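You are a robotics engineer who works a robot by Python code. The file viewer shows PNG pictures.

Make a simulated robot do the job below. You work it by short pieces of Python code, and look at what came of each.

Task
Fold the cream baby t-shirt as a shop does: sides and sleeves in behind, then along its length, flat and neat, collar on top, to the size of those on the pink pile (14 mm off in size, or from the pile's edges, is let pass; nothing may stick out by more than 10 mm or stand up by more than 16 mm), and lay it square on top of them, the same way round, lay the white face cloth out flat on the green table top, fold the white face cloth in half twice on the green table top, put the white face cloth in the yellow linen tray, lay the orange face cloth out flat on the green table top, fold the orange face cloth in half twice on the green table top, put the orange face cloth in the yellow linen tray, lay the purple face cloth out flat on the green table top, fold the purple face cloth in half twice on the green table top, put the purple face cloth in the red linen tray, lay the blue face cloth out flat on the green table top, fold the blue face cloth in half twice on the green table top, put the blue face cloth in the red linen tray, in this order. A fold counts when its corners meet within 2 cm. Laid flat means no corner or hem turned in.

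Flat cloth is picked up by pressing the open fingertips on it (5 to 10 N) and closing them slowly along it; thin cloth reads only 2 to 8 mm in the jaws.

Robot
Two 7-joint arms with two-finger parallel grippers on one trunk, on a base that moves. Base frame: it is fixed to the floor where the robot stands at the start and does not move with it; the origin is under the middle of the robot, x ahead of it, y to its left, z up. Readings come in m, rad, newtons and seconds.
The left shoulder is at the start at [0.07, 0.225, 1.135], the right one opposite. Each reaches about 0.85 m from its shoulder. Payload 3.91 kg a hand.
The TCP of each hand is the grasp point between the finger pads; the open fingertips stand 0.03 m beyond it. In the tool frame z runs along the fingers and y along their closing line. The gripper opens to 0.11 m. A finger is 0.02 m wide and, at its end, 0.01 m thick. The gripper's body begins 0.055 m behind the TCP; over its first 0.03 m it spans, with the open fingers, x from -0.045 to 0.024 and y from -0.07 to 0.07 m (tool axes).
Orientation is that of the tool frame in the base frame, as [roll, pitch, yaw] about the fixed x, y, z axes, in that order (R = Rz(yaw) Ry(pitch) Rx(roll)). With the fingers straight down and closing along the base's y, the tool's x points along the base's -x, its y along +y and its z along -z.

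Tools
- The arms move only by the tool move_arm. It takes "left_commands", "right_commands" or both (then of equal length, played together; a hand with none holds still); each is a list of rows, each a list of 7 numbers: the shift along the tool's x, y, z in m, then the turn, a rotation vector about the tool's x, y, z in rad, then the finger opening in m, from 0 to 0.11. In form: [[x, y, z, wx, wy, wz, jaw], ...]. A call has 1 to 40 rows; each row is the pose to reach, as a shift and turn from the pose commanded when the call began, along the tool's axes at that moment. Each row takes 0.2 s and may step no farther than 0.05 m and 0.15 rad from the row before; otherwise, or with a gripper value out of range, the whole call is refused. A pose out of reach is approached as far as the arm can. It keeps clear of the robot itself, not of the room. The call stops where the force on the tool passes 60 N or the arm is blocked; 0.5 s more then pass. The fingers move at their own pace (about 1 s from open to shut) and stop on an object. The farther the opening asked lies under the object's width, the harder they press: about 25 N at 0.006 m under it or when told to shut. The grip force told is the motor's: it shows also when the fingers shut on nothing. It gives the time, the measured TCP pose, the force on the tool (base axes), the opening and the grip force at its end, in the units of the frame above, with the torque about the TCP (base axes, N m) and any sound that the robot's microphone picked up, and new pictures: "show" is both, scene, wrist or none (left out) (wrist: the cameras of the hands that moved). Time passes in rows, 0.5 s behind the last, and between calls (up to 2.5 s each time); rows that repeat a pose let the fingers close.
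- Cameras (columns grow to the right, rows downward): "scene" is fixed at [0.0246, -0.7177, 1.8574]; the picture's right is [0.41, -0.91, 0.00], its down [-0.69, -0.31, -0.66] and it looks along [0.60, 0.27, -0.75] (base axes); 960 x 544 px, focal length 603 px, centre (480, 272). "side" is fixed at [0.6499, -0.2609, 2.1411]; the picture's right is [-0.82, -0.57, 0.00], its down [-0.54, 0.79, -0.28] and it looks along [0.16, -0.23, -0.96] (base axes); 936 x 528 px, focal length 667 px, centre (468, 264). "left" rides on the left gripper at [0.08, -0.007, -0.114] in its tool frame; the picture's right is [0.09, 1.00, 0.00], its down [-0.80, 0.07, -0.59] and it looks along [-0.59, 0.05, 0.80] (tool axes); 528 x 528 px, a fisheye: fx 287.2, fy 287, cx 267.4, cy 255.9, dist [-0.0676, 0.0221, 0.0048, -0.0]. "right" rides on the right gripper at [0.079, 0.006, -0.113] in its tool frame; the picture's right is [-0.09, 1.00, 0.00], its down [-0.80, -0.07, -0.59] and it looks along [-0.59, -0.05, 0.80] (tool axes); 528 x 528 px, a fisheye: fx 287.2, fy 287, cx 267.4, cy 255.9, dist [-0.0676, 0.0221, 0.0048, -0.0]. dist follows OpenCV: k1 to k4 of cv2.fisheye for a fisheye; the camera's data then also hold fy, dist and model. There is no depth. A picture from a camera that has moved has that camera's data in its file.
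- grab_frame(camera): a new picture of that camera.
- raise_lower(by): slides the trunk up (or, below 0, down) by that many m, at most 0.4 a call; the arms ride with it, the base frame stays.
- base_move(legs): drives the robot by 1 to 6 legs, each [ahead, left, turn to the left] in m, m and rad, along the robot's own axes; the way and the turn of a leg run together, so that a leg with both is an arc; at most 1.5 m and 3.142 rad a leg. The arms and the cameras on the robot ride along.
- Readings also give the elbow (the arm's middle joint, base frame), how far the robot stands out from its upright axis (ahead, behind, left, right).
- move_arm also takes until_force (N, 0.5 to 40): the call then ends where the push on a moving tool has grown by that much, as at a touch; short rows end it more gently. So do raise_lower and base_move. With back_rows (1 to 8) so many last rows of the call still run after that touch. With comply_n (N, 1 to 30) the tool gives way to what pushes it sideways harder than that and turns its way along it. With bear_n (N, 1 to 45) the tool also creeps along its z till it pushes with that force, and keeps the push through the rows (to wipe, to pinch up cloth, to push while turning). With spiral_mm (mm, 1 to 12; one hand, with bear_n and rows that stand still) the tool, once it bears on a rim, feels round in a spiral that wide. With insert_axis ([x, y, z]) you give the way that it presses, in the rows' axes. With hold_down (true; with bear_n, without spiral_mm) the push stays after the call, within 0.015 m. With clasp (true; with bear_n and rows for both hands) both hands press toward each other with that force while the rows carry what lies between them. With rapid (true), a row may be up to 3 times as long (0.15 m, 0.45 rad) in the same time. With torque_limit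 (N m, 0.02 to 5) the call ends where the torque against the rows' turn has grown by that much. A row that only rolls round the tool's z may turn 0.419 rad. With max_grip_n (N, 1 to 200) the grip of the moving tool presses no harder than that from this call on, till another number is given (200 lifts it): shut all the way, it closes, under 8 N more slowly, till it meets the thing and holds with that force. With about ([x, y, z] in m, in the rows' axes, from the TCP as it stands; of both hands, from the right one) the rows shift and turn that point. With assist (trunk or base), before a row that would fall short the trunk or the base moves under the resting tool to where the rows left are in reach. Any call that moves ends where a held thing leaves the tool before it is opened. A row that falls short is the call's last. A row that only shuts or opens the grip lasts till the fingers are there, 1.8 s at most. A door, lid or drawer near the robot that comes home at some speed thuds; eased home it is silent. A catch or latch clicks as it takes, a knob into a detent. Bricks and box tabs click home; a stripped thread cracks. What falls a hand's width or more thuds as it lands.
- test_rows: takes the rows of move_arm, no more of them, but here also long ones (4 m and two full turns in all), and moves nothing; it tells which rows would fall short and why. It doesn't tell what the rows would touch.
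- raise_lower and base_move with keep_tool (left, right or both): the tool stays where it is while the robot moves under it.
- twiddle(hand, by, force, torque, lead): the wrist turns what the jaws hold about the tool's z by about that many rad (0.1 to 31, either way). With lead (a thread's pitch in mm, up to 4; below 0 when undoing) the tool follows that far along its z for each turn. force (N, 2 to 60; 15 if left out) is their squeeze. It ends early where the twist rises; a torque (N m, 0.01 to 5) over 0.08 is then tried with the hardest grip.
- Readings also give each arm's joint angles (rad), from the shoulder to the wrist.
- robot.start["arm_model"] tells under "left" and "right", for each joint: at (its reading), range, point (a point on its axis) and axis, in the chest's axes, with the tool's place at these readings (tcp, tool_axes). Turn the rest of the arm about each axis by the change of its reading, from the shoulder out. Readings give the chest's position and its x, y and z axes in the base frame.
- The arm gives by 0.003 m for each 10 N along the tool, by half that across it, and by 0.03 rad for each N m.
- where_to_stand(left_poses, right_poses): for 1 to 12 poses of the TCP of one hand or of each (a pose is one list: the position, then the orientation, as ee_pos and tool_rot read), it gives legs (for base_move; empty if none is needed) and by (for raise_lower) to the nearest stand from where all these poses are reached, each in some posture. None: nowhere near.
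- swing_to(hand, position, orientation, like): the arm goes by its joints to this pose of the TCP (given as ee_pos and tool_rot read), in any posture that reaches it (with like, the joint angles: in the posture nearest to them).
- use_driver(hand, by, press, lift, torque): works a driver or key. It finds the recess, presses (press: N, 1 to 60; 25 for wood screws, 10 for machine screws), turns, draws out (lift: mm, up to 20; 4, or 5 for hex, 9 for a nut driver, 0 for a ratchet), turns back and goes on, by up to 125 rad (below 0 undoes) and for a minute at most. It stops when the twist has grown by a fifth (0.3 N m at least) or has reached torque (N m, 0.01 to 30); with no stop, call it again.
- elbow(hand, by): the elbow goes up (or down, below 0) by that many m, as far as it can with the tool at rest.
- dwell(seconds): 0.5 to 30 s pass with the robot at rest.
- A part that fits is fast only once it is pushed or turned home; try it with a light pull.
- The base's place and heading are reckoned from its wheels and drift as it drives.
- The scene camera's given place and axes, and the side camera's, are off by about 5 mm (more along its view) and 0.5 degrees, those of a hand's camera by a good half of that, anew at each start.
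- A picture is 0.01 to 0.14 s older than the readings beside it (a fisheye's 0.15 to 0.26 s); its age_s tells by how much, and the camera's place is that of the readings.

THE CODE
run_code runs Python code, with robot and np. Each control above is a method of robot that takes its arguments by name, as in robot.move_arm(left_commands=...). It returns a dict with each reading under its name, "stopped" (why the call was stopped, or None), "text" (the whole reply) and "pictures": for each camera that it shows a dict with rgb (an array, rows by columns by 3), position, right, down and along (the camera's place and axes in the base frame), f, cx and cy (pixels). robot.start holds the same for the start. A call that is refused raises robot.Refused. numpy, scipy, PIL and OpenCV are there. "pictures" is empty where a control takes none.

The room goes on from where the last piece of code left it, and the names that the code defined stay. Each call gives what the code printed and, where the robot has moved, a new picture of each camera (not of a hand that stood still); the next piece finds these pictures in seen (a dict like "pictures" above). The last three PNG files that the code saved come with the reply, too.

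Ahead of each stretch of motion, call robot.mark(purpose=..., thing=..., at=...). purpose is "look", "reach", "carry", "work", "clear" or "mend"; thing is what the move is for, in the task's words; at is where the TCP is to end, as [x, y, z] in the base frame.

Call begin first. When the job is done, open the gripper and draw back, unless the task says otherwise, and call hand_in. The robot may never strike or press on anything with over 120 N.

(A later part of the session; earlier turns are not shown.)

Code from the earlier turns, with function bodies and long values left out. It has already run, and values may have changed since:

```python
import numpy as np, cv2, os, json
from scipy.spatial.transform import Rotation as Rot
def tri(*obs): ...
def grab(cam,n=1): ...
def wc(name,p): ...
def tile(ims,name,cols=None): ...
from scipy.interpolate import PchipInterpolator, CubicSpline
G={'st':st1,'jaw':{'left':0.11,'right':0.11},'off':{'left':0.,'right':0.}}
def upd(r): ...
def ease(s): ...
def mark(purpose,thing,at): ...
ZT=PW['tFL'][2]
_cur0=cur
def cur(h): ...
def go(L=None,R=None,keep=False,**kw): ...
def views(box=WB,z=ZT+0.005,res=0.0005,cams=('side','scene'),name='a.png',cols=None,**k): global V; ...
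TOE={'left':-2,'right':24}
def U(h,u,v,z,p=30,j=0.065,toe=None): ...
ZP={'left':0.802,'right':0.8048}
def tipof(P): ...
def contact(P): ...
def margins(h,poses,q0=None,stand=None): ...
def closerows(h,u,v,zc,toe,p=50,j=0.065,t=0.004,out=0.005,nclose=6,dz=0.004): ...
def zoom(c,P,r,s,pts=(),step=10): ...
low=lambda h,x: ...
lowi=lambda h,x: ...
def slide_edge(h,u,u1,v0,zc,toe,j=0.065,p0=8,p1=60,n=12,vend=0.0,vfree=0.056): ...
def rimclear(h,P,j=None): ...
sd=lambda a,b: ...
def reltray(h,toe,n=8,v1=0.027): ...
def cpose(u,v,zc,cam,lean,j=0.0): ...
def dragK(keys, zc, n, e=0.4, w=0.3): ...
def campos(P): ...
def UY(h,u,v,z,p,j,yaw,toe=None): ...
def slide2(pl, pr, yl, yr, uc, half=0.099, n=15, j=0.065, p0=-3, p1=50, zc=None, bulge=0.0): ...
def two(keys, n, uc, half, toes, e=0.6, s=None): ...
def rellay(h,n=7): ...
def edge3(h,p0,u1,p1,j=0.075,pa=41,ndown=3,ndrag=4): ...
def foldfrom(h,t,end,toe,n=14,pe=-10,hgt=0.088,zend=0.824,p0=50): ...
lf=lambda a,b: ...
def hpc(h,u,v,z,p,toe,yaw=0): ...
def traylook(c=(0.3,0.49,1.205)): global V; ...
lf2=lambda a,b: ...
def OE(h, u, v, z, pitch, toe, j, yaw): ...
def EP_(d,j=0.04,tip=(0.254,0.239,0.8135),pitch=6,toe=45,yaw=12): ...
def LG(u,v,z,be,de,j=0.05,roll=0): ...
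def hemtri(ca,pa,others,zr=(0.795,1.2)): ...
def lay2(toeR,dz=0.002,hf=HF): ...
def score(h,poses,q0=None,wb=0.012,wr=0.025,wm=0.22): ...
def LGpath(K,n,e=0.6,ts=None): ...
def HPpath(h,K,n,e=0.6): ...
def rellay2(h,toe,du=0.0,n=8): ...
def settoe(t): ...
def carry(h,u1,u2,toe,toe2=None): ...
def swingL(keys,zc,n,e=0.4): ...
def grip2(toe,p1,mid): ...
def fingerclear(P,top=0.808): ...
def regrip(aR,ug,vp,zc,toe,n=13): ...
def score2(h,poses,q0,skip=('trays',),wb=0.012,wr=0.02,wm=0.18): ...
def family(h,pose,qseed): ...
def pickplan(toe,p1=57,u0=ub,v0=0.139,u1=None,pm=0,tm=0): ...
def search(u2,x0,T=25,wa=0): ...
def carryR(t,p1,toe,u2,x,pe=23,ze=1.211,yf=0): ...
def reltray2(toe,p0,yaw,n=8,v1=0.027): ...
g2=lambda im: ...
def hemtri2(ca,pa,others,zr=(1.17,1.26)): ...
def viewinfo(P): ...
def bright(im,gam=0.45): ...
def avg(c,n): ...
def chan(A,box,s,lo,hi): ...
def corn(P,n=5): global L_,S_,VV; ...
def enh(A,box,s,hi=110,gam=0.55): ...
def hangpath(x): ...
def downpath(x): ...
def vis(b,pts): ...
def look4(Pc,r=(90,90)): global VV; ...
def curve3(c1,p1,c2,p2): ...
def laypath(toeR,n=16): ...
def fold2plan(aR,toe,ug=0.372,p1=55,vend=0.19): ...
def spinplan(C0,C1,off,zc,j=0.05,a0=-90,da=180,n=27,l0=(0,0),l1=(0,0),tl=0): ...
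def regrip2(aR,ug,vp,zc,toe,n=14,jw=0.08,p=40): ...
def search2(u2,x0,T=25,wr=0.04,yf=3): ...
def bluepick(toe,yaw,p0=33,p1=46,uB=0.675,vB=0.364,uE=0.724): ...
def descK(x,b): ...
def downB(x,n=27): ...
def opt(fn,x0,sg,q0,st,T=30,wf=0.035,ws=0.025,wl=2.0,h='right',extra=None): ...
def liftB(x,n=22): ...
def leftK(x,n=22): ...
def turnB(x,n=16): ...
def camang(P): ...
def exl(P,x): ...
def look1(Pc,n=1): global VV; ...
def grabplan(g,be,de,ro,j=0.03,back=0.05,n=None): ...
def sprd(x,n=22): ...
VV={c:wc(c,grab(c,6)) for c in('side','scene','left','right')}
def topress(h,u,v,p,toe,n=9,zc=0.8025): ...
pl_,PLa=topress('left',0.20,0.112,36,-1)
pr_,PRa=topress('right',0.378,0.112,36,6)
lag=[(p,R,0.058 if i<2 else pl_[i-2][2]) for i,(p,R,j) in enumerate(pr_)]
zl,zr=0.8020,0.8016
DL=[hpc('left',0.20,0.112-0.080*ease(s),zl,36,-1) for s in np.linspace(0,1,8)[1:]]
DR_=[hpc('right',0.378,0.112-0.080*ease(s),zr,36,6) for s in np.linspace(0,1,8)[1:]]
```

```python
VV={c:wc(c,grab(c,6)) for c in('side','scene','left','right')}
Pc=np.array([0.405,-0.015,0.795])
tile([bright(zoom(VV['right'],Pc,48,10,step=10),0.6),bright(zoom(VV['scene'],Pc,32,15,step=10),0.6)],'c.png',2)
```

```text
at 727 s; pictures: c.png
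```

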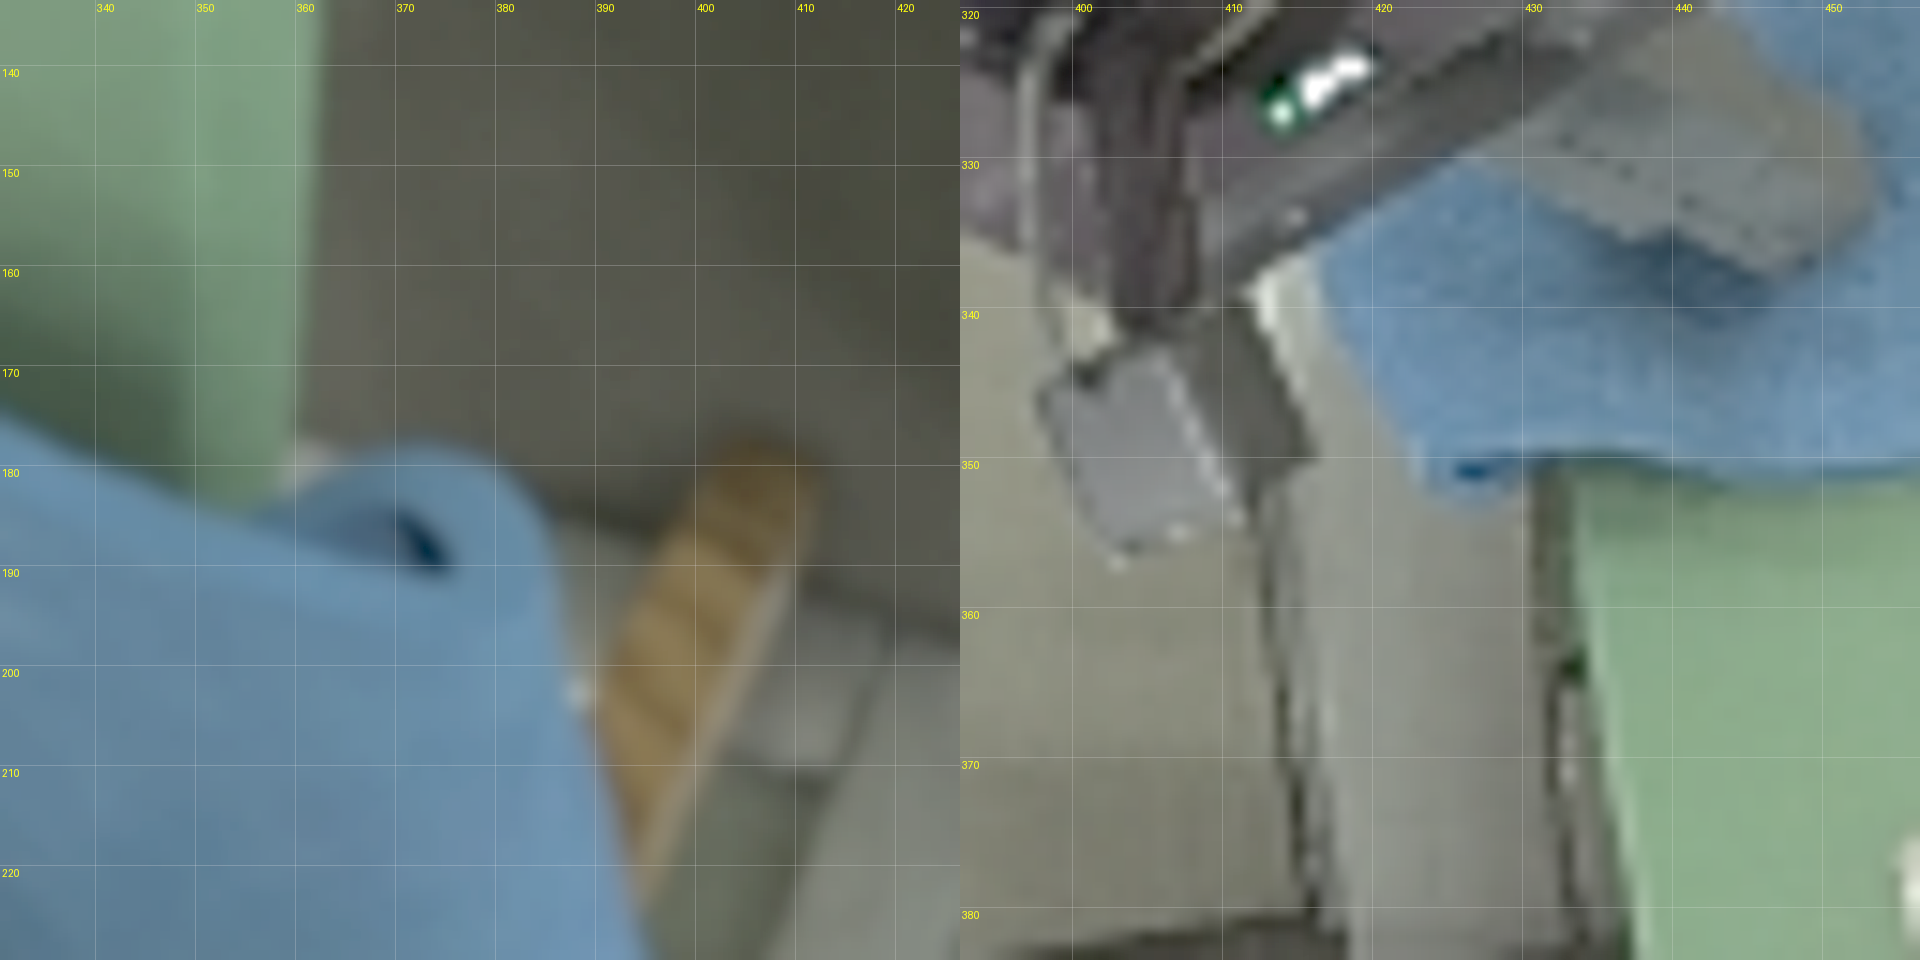

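```python
DL=[hpc('left',0.20,v,zl,36,-1) for v in (0.027,0.017,0.012)]
DR_=[hpc('right',0.378,v,zr+0.0003,36,6) for v in (0.027,0.017,0.012)]
r=go(DL,DR_,keep=True)
VV={c:wc(c,grab(c,3)) for c in('side','scene','left','right')}
tile([bright(zoom(VV['right'],Pc,48,10,step=10),0.6),bright(zoom(VV['scene'],Pc,32,15,step=10),0.6)],'c.png',2)
```

```text
> left joints allow a turn about the tool's z of: [2.967, -1.047]
  > right joints allow a turn about the tool's z of: [4.538, -1.396]
  > stops so far: 1
L tcp [0.1996 0.0019 0.8328] cam 181 lean [  1.4 -36.4] jaw 0.0000 gf 18.5 F [-2.3  1.6  1.5] q [-0.73  0.21 -0.24  1.92  0.11 -0.52 -1.55] elb [ 0.18 -0.43  1.15]
R tcp [0.3758 0.0022 0.8326] cam 4 lean [  6.3 -36.1] jaw 0.0000 gf 18.6 F [0.6 2.8 5.7] q [ 0.9   0.07 -2.2   1.64 -0.96 -1.36  1.76] elb [0.59 0.08 1.18]
at 729 s; pictures: scene, right, left, side, c.png
```

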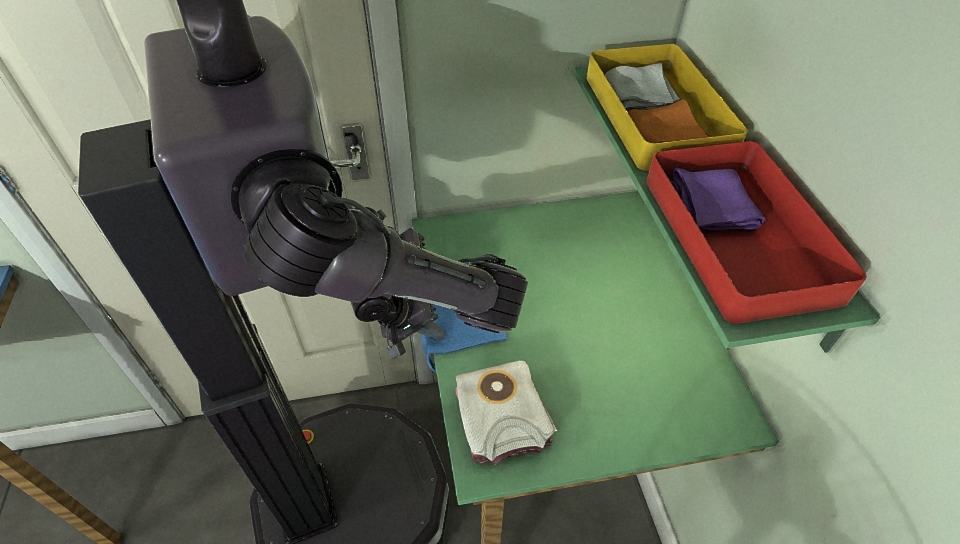

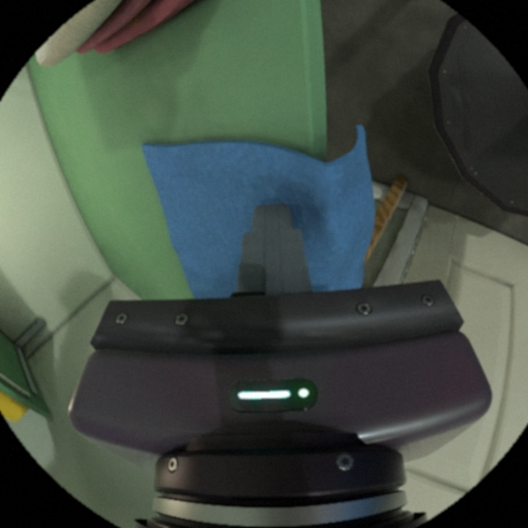

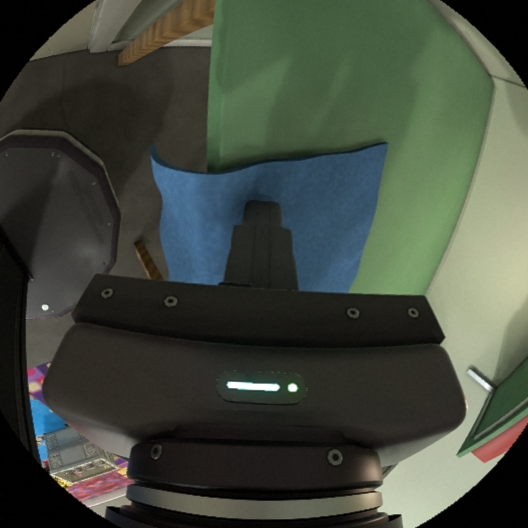

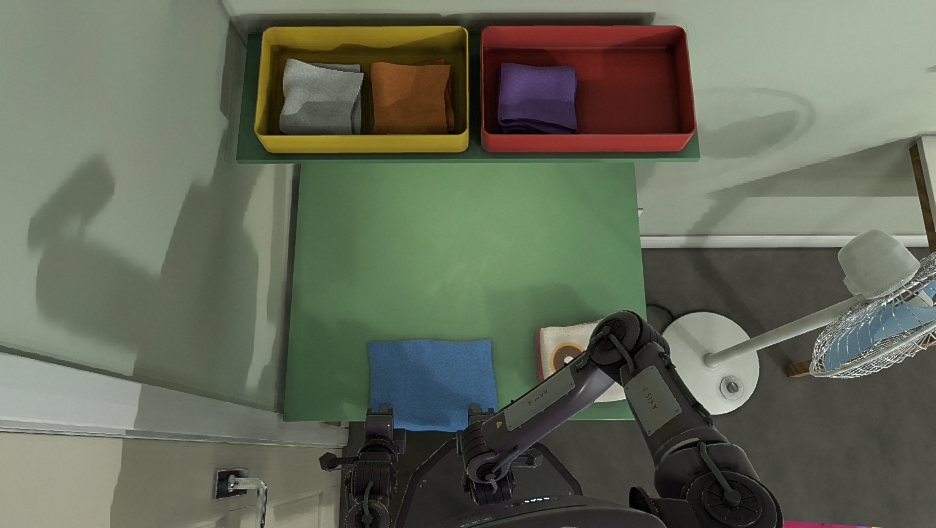

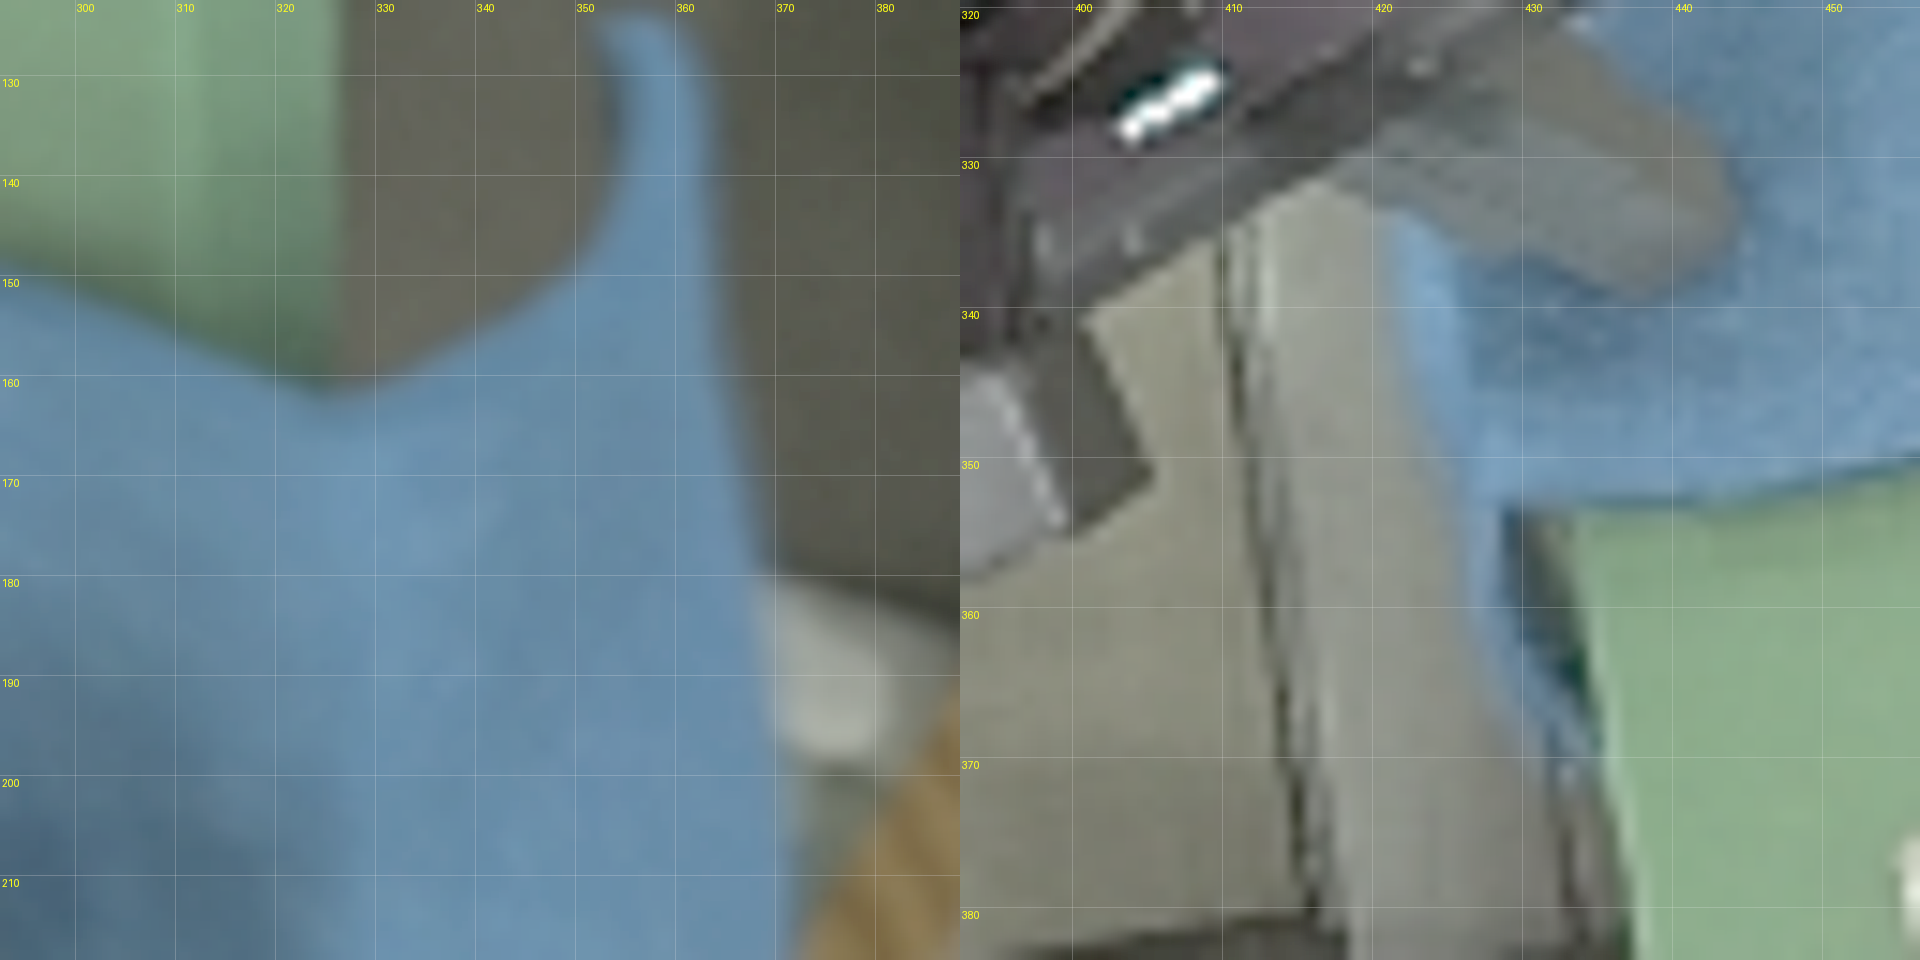

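```python
ss=np.linspace(0,1,12)[1:];ss=0.5*ease(ss)+0.5*ss
DL=[hpc('left',0.20,0.012+0.104*s,0.8022,36,-1) for s in ss]
DR_=[hpc('right',0.378,0.012+0.104*s,0.8021,36,6) for s in ss]
mark('mend','blue face cloth',tuple(DR_[-1][0]))
r=go(DL,DR_,keep=True)
views(box=(0.10,-0.05,0.48,0.33),z=ZT+0.003,res=0.0006,cams=('side','left','right'),cols=3)
```

```text
> left joints allow a turn about the tool's z of: [3.491, -0.524]
  > right joints allow a turn about the tool's z of: [4.538, -5.061]
  > stops so far: 1
L tcp [0.1998 0.1048 0.8328] cam 181 lean [  1.4 -36.2] jaw 0.0000 gf 17.4 F [-3.7 -3.4  0.4] q [-0.42  0.12 -0.26  1.74  0.08 -0.67 -1.57] elb [ 0.19 -0.35  1.1 ]
R tcp [0.3757 0.1038 0.8327] cam 4 lean [  6.4 -35.8] jaw 0.0000 gf 18.6 F [-0.2 -3.3  5. ] q [ 1.15  0.08 -2.33  1.59 -0.72 -1.07  1.64] elb [0.59 0.12 1.25]
at 732 s; pictures: scene, right, left, side, a.png
```

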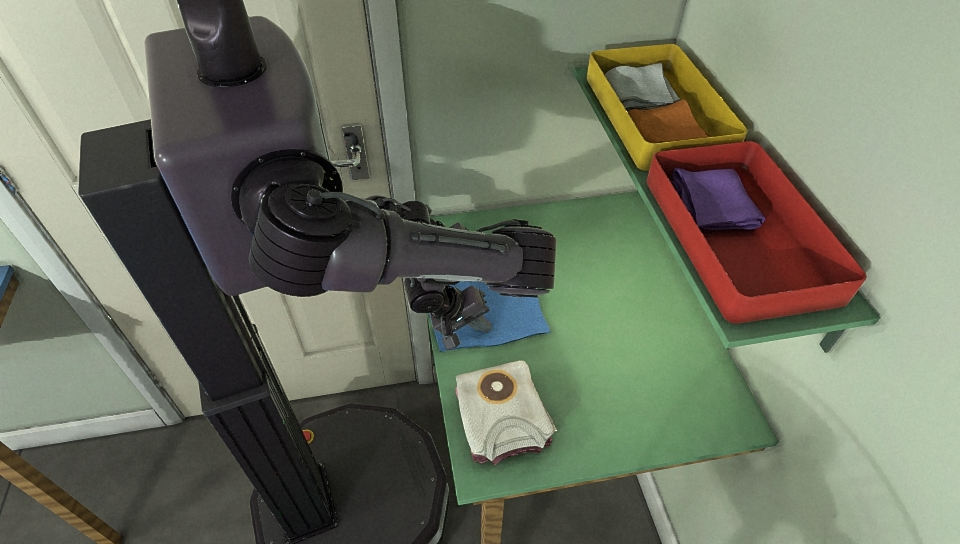

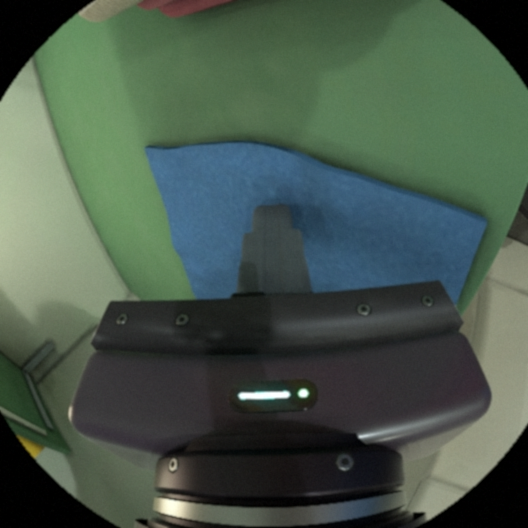

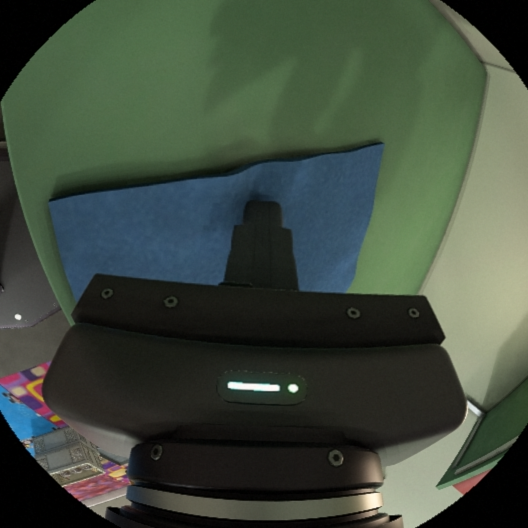

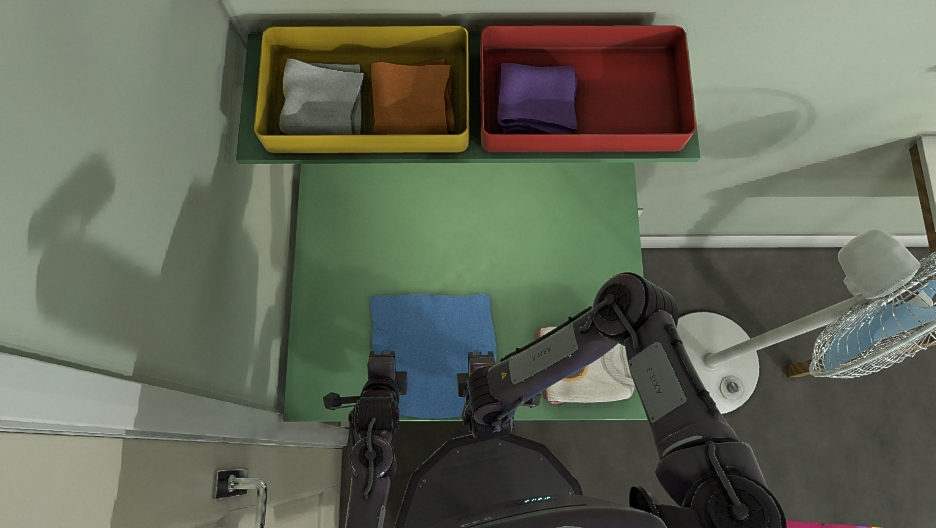

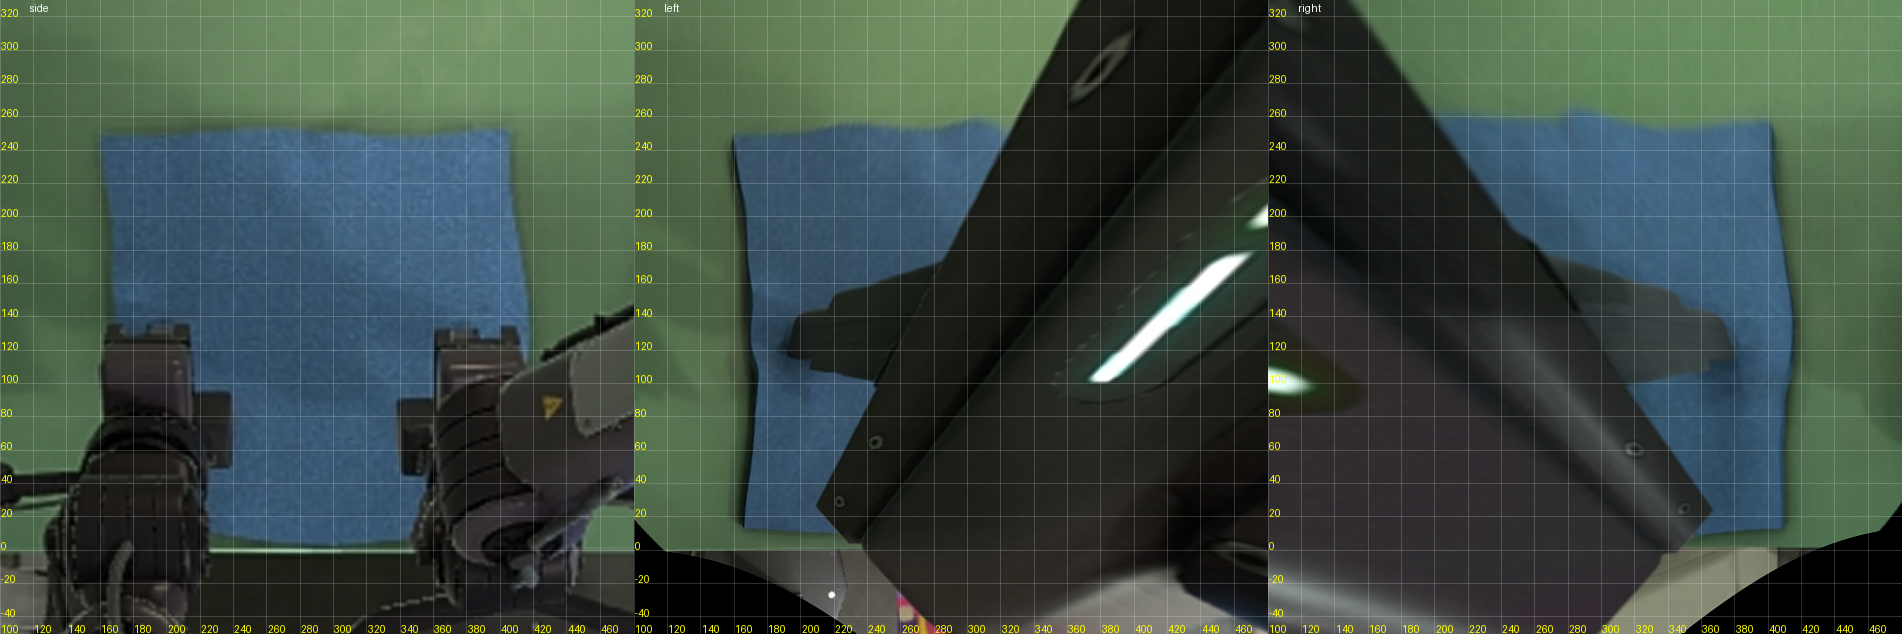

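```python
def tohem(h,u,v,toe,n=10,jw=0.075,p=42,zh=0.826):
    a=cur(h);b=U(h,u,v,zh,p,jw,toe);rv=Rot.from_matrix(b[1]@a[1].T).as_rotvec();s_=1 if h=='left' else -1
    up0=tipof(a);K=np.array([up0,up0+[0,-0.004,0.022],(u,0.045,0.848),(u,v-0.004,0.846),(u,v,zh)]);f=PchipInterpolator([0,0.17,0.5,0.72,1],K);o=[]
    for i in range(1,n+1):
        t_=i/n;j=jw*np.clip((t_-0.3)/0.55,0,1);R=Rot.from_rotvec(rv*t_).as_matrix()@a[1];o.append((f(t_)-R@np.array([0,s_*j/2,0.03]),R,j))
    return o,[(p_,R,o[min(i+1,n-1)][2]) for i,(p_,R,j) in enumerate(o)]
hl,HL=tohem('left',0.188,0.037,-1);hr,HR=tohem('right',0.389,0.036,6)
print(fingerclear(hl,0.803),fingerclear(HL,0.803),margins('left',HL),margins('right',HR),sep='\n')
```

```text
[0.013 0.023 0.031 0.029 0.022 0.013 0.012 0.018 0.022 0.019]
[0.013 0.023 0.027 0.024 0.018 0.01  0.014 0.021 0.022 0.019]
mar 0.34@7 j0 body 0.044@0 err 0.000  q [-0.77  0.21 -0.2   1.86  0.07 -0.34 -1.53]
mar 0.27@0 j2 body 0.032@9 err 0.000 pile 0.041 q [ 0.83  0.04 -2.27  1.58 -0.99 -1.49  1.84]
at 732 s; pictures: none, as the robot has not moved
```

```python
mark('reach','blue face cloth',tuple(HR[-1][0]))
r=go(HL,HR)
views(box=(0.10,-0.05,0.48,0.33),z=ZT+0.003,res=0.0006,cams=('side','left','right'),cols=3)
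```

```text
> left joints allow a turn about the tool's z of: [2.094, -1.222]
  > right joints allow a turn about the tool's z of: [4.538, -1.571]
  > stops so far: 1
L tcp [ 0.1882 -0.0103  0.8236] cam 181 lean [  1.1 -42.1] jaw 0.0754 gf 0.0 F [-2.6 -1.1 -3.2] q [-0.78  0.23 -0.21  1.86  0.08 -0.33 -1.52] elb [ 0.17 -0.44  1.16]
R tcp [ 0.3934 -0.0112  0.8231] cam 4 lean [  6.2 -41.7] jaw 0.0750 gf 0.1 F [-0.4 -0.2  1.2] q [ 0.83  0.06 -2.27  1.61 -0.9  -1.5   1.75] elb [0.59 0.06 1.17]
at 734 s; pictures: scene, right, left, side, a.png
```

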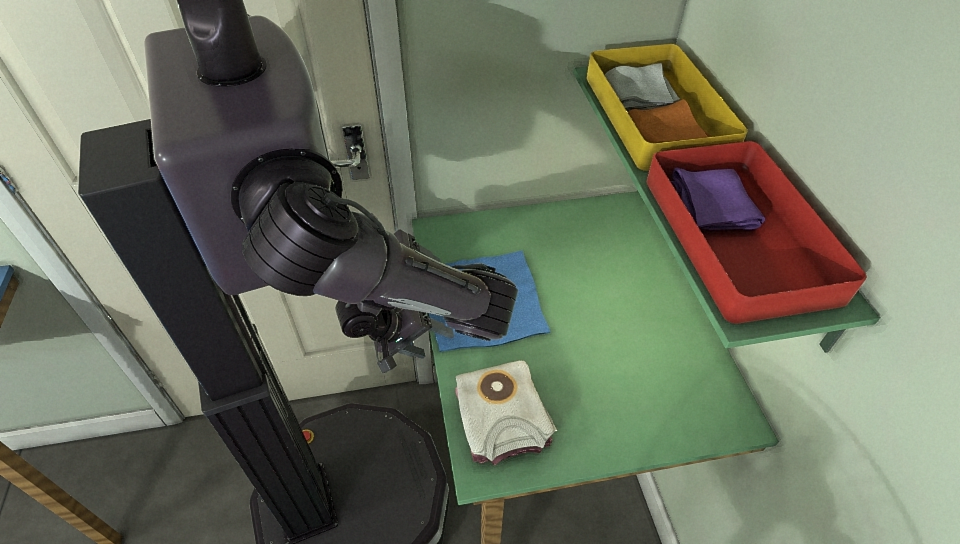

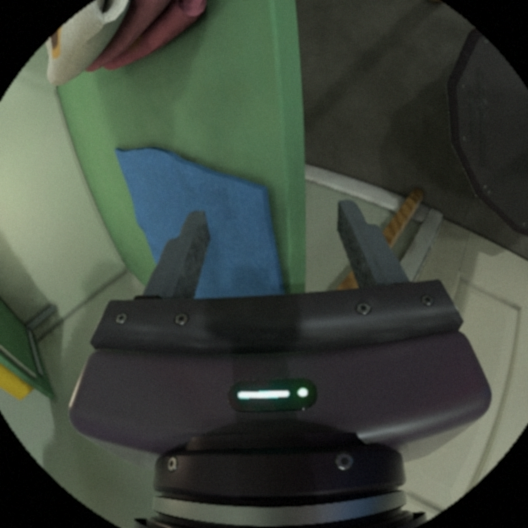

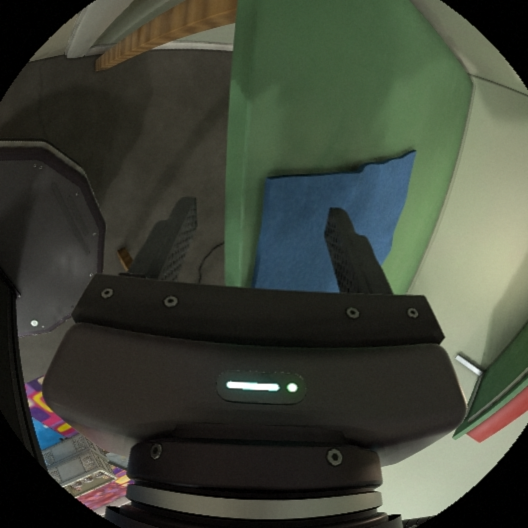

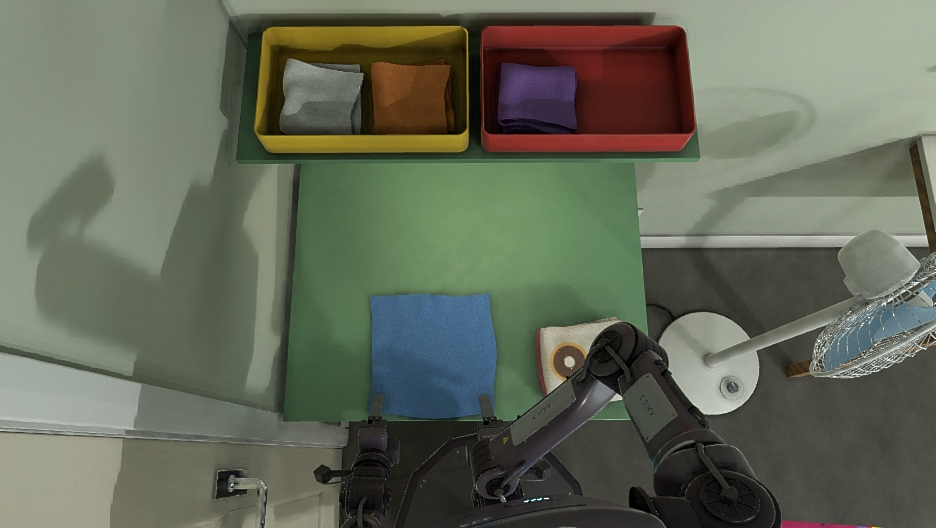

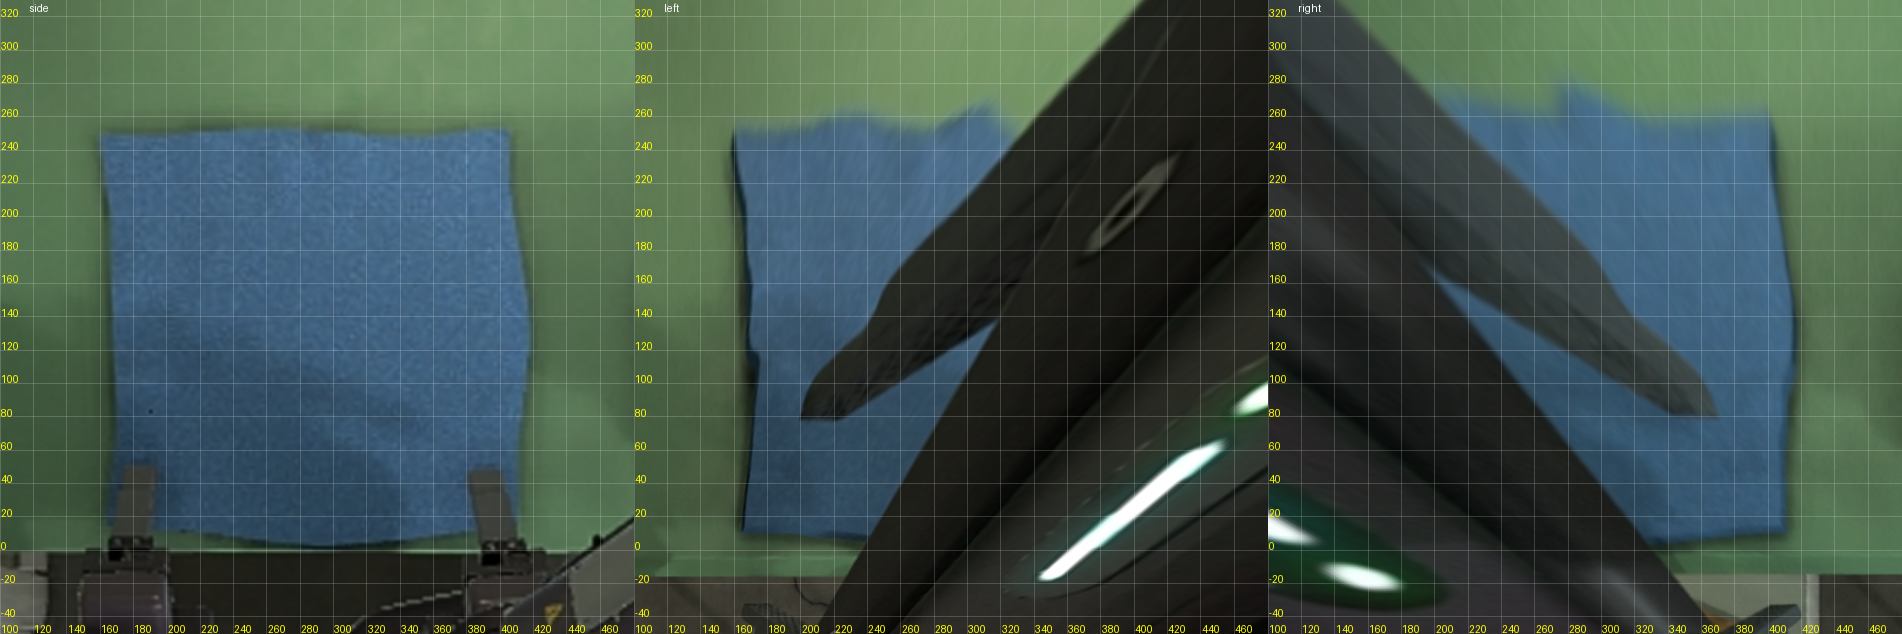

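```python
r=robot.dwell(seconds=0.6);upd(r)
EL=edge3('left',(0.188,0.037),0.188,67,ndown=3,ndrag=6);ER=edge3('right',(0.389,0.036),0.391,50,ndown=3,ndrag=6)
print(ZP,TOE,margins('left',EL),margins('right',ER),fingerclear(EL,0.79),fingerclear(ER,0.79),sep='\n')
mark('reach','blue face cloth',tuple(ER[-1][0]))
r=go(EL,ER,keep=True)
views(box=(0.10,-0.08,0.48,0.28),z=ZT+0.003,res=0.0006,cams=('side','left','right'),cols=3)
```

```text
{'left': 0.802, 'right': np.float64(0.8017452846326765)}
{'left': -1, 'right': 6}
mar 0.40@0 j0 body 0.048@8 err 0.000  q [-0.73  0.19 -0.23  1.45  0.11  0.46 -1.5 ]
mar 0.20@8 j2 body 0.022@8 err 0.000  q [ 0.69 -0.05 -2.37  1.42 -0.83 -1.64  1.77]
[0.018 0.019 0.012 0.012 0.012 0.012 0.012 0.012 0.012]
[0.019 0.018 0.011 0.011 0.011 0.011 0.011 0.011 0.011]
  > left joints allow a turn about the tool's z of: [2.269, -2.094]
  > right joints allow a turn about the tool's z of: [1.92, -2.094]
  > stops so far: 1
L tcp [ 0.1881 -0.0396  0.787 ] cam 181 lean [  1.1 -67.4] jaw 0.0602 gf 0.9 F [-1.9  0.  -1.4] q [-0.73  0.19 -0.22  1.45  0.11  0.47 -1.5 ] elb [ 0.18 -0.43  1.15]
R tcp [ 0.3931 -0.0416  0.7984] cam 5 lean [  5.9 -50.4] jaw 0.0610 gf 2.4 F [-0.2  2.   6.6] q [ 0.67 -0.05 -2.35  1.4  -0.88 -1.67  1.8 ] elb [0.57 0.02 1.14]
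at 737 s; pictures: scene, right, left, side, a.png
```

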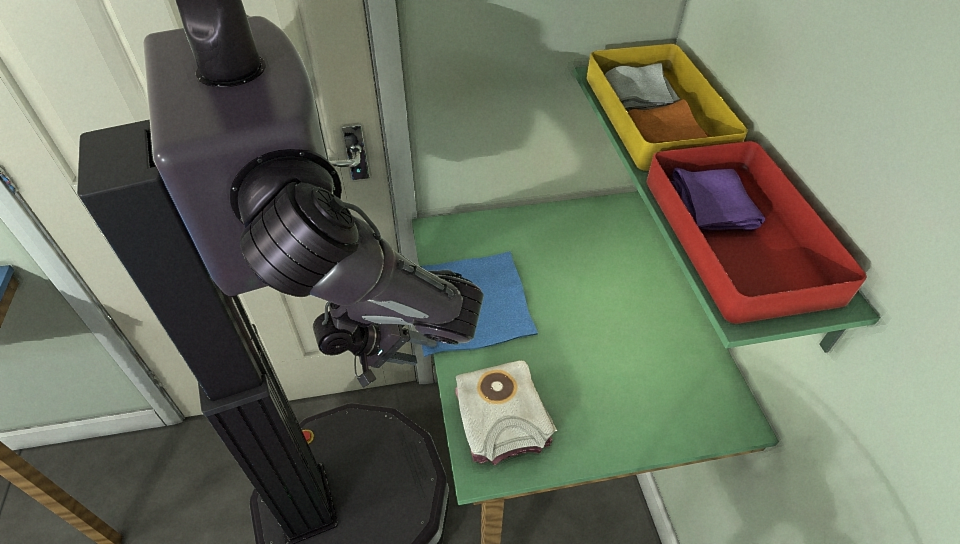

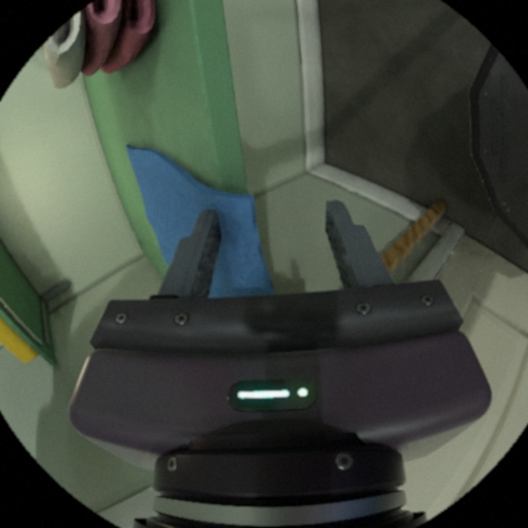

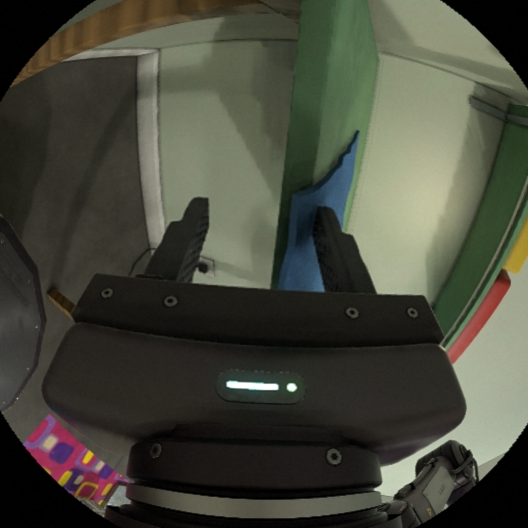

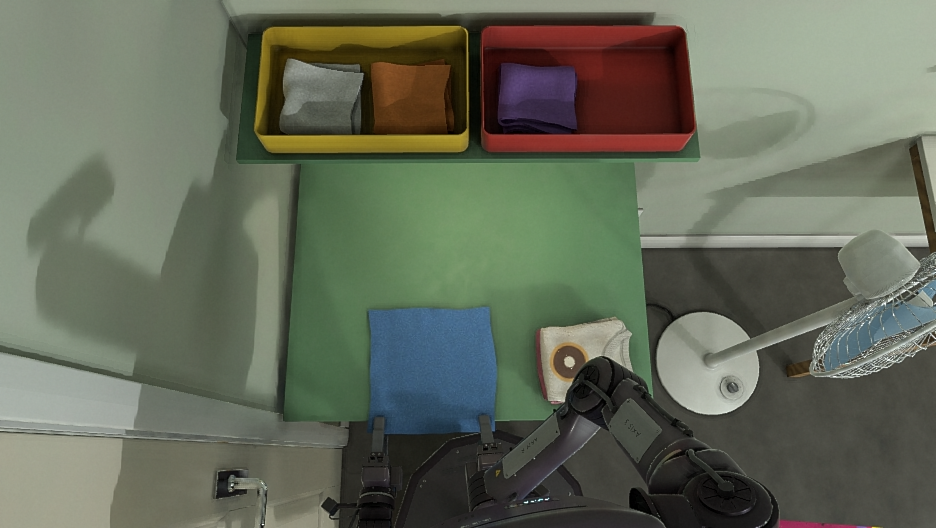

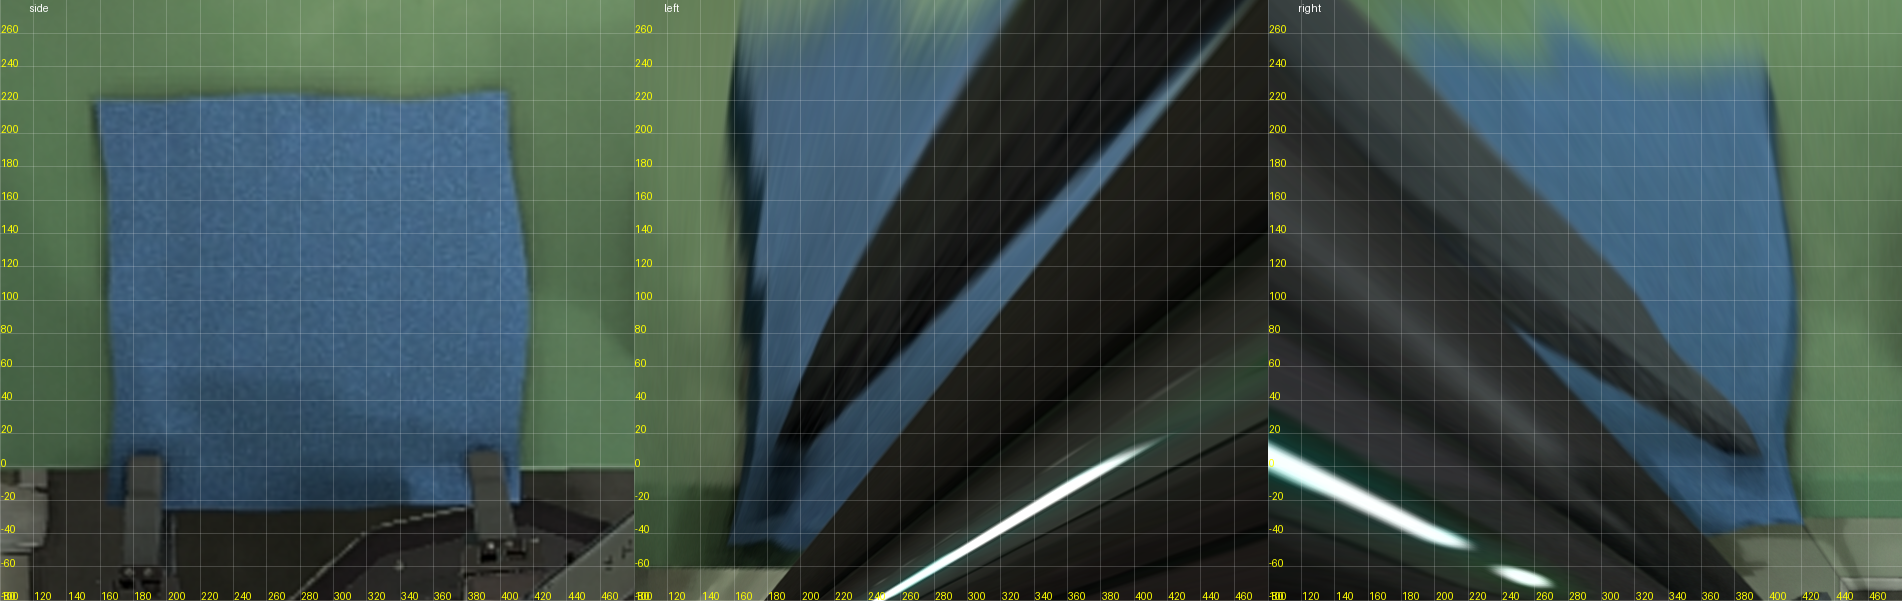

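```python
CL=closerows('left',0.188,0,ZP['left'],-1,p=67,j=0.06);CR=closerows('right',0.391,0,ZP['right'],6,p=50,j=0.06)
print(margins('left',CL),margins('right',CR),sep='\n')
r=go(CL,CR)
views(box=(0.10,-0.1,0.48,0.28),res=0.0005,cams=('side',))
```

```text
mar 0.36@9 j0 body 0.048@0 err 0.000  q [-0.79  0.21 -0.22  1.59  0.11  0.38 -1.5 ]
mar 0.22@0 j2 body 0.023@0 err 0.000  q [ 0.72  0.03 -2.27  1.52 -0.91 -1.69  1.76]
  > left joints allow a turn about the tool's z of: [2.094, -2.094]
  > right joints allow a turn about the tool's z of: [2.094, -1.222]
  > stops so far: 1
L tcp [ 0.1888 -0.034   0.8155] cam 181 lean [  1.1 -67.2] jaw 0.0038 gf 8.8 F [-2.3 -0.9 -3.7] q [-0.79  0.22 -0.22  1.59  0.12  0.39 -1.5 ] elb [ 0.18 -0.45  1.16]
R tcp [ 0.3936 -0.0292  0.823 ] cam 5 lean [  6.  -49.9] jaw 0.0122 gf 25.2 F [ 0.2 -1.3  0.3] q [ 0.71  0.02 -2.27  1.52 -0.91 -1.71  1.76] elb [0.59 0.03 1.14]
at 744 s; pictures: scene, right, left, side, a.png
```

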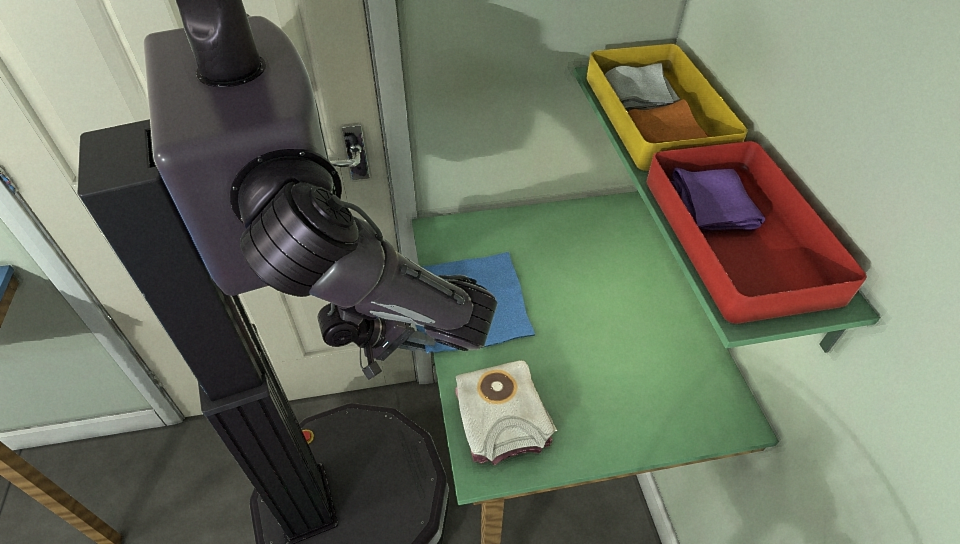

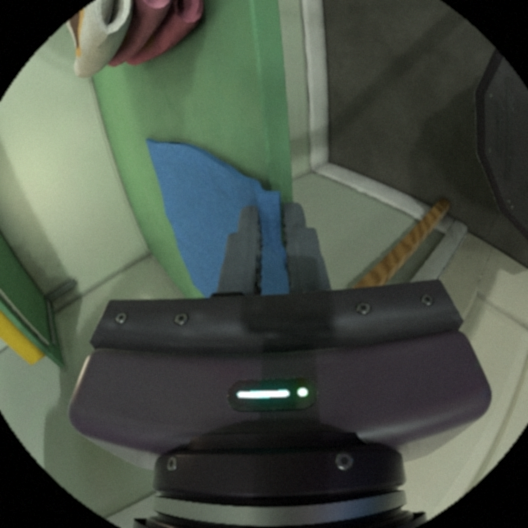

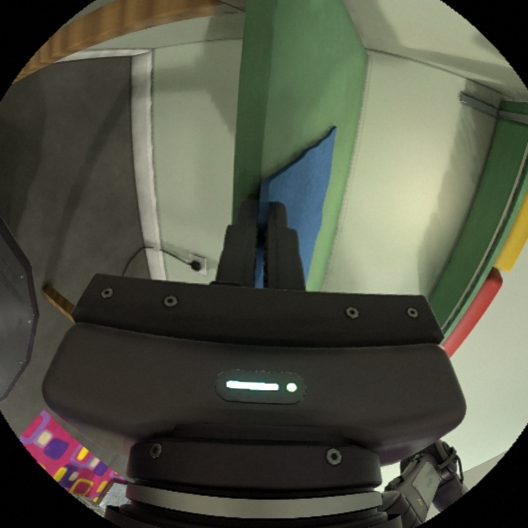

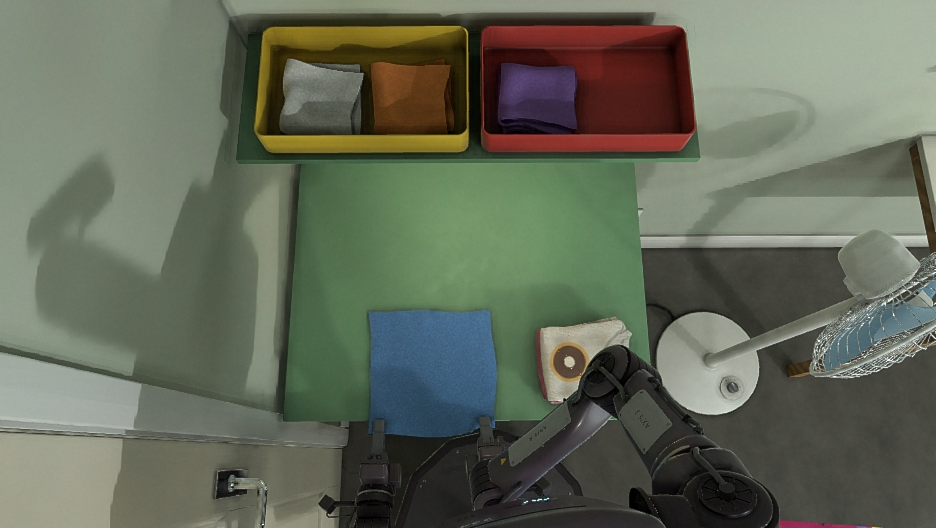

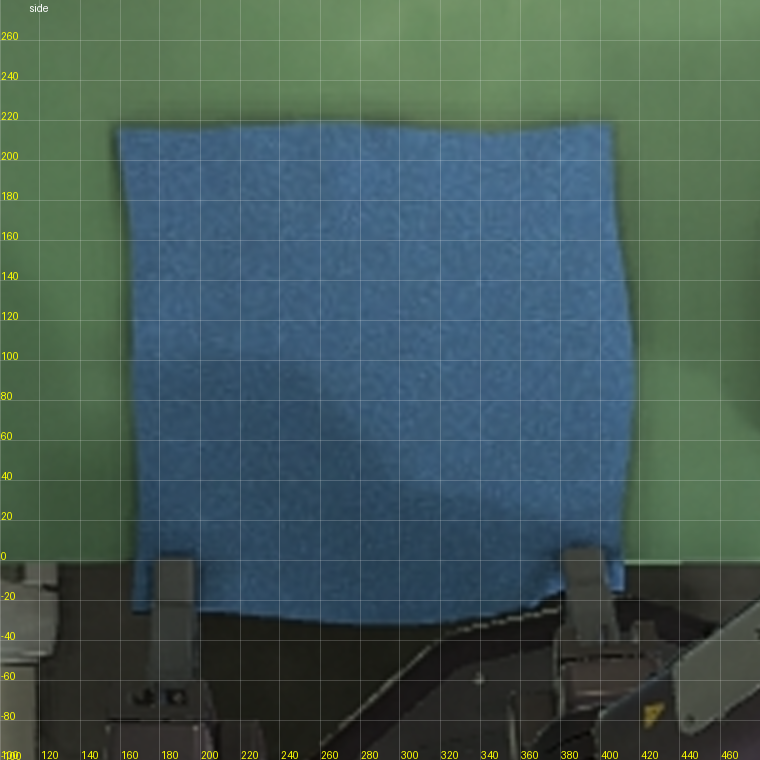

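```python
VV={c:wc(c,grab(c,6)) for c in('side','scene','left','right')}
Pc=tipof(cur('right'))
tile([bright(zoom(VV['right'],Pc+[0,0,0.005],60,8,step=10),0.6),bright(zoom(VV['side'],Pc,32,15,step=10),0.6)],'c.png',2)
print(G['st']['right_opening'],G['st']['left_opening'])
```

```text
0.0122 0.0038
at 744 s; pictures: c.png
```

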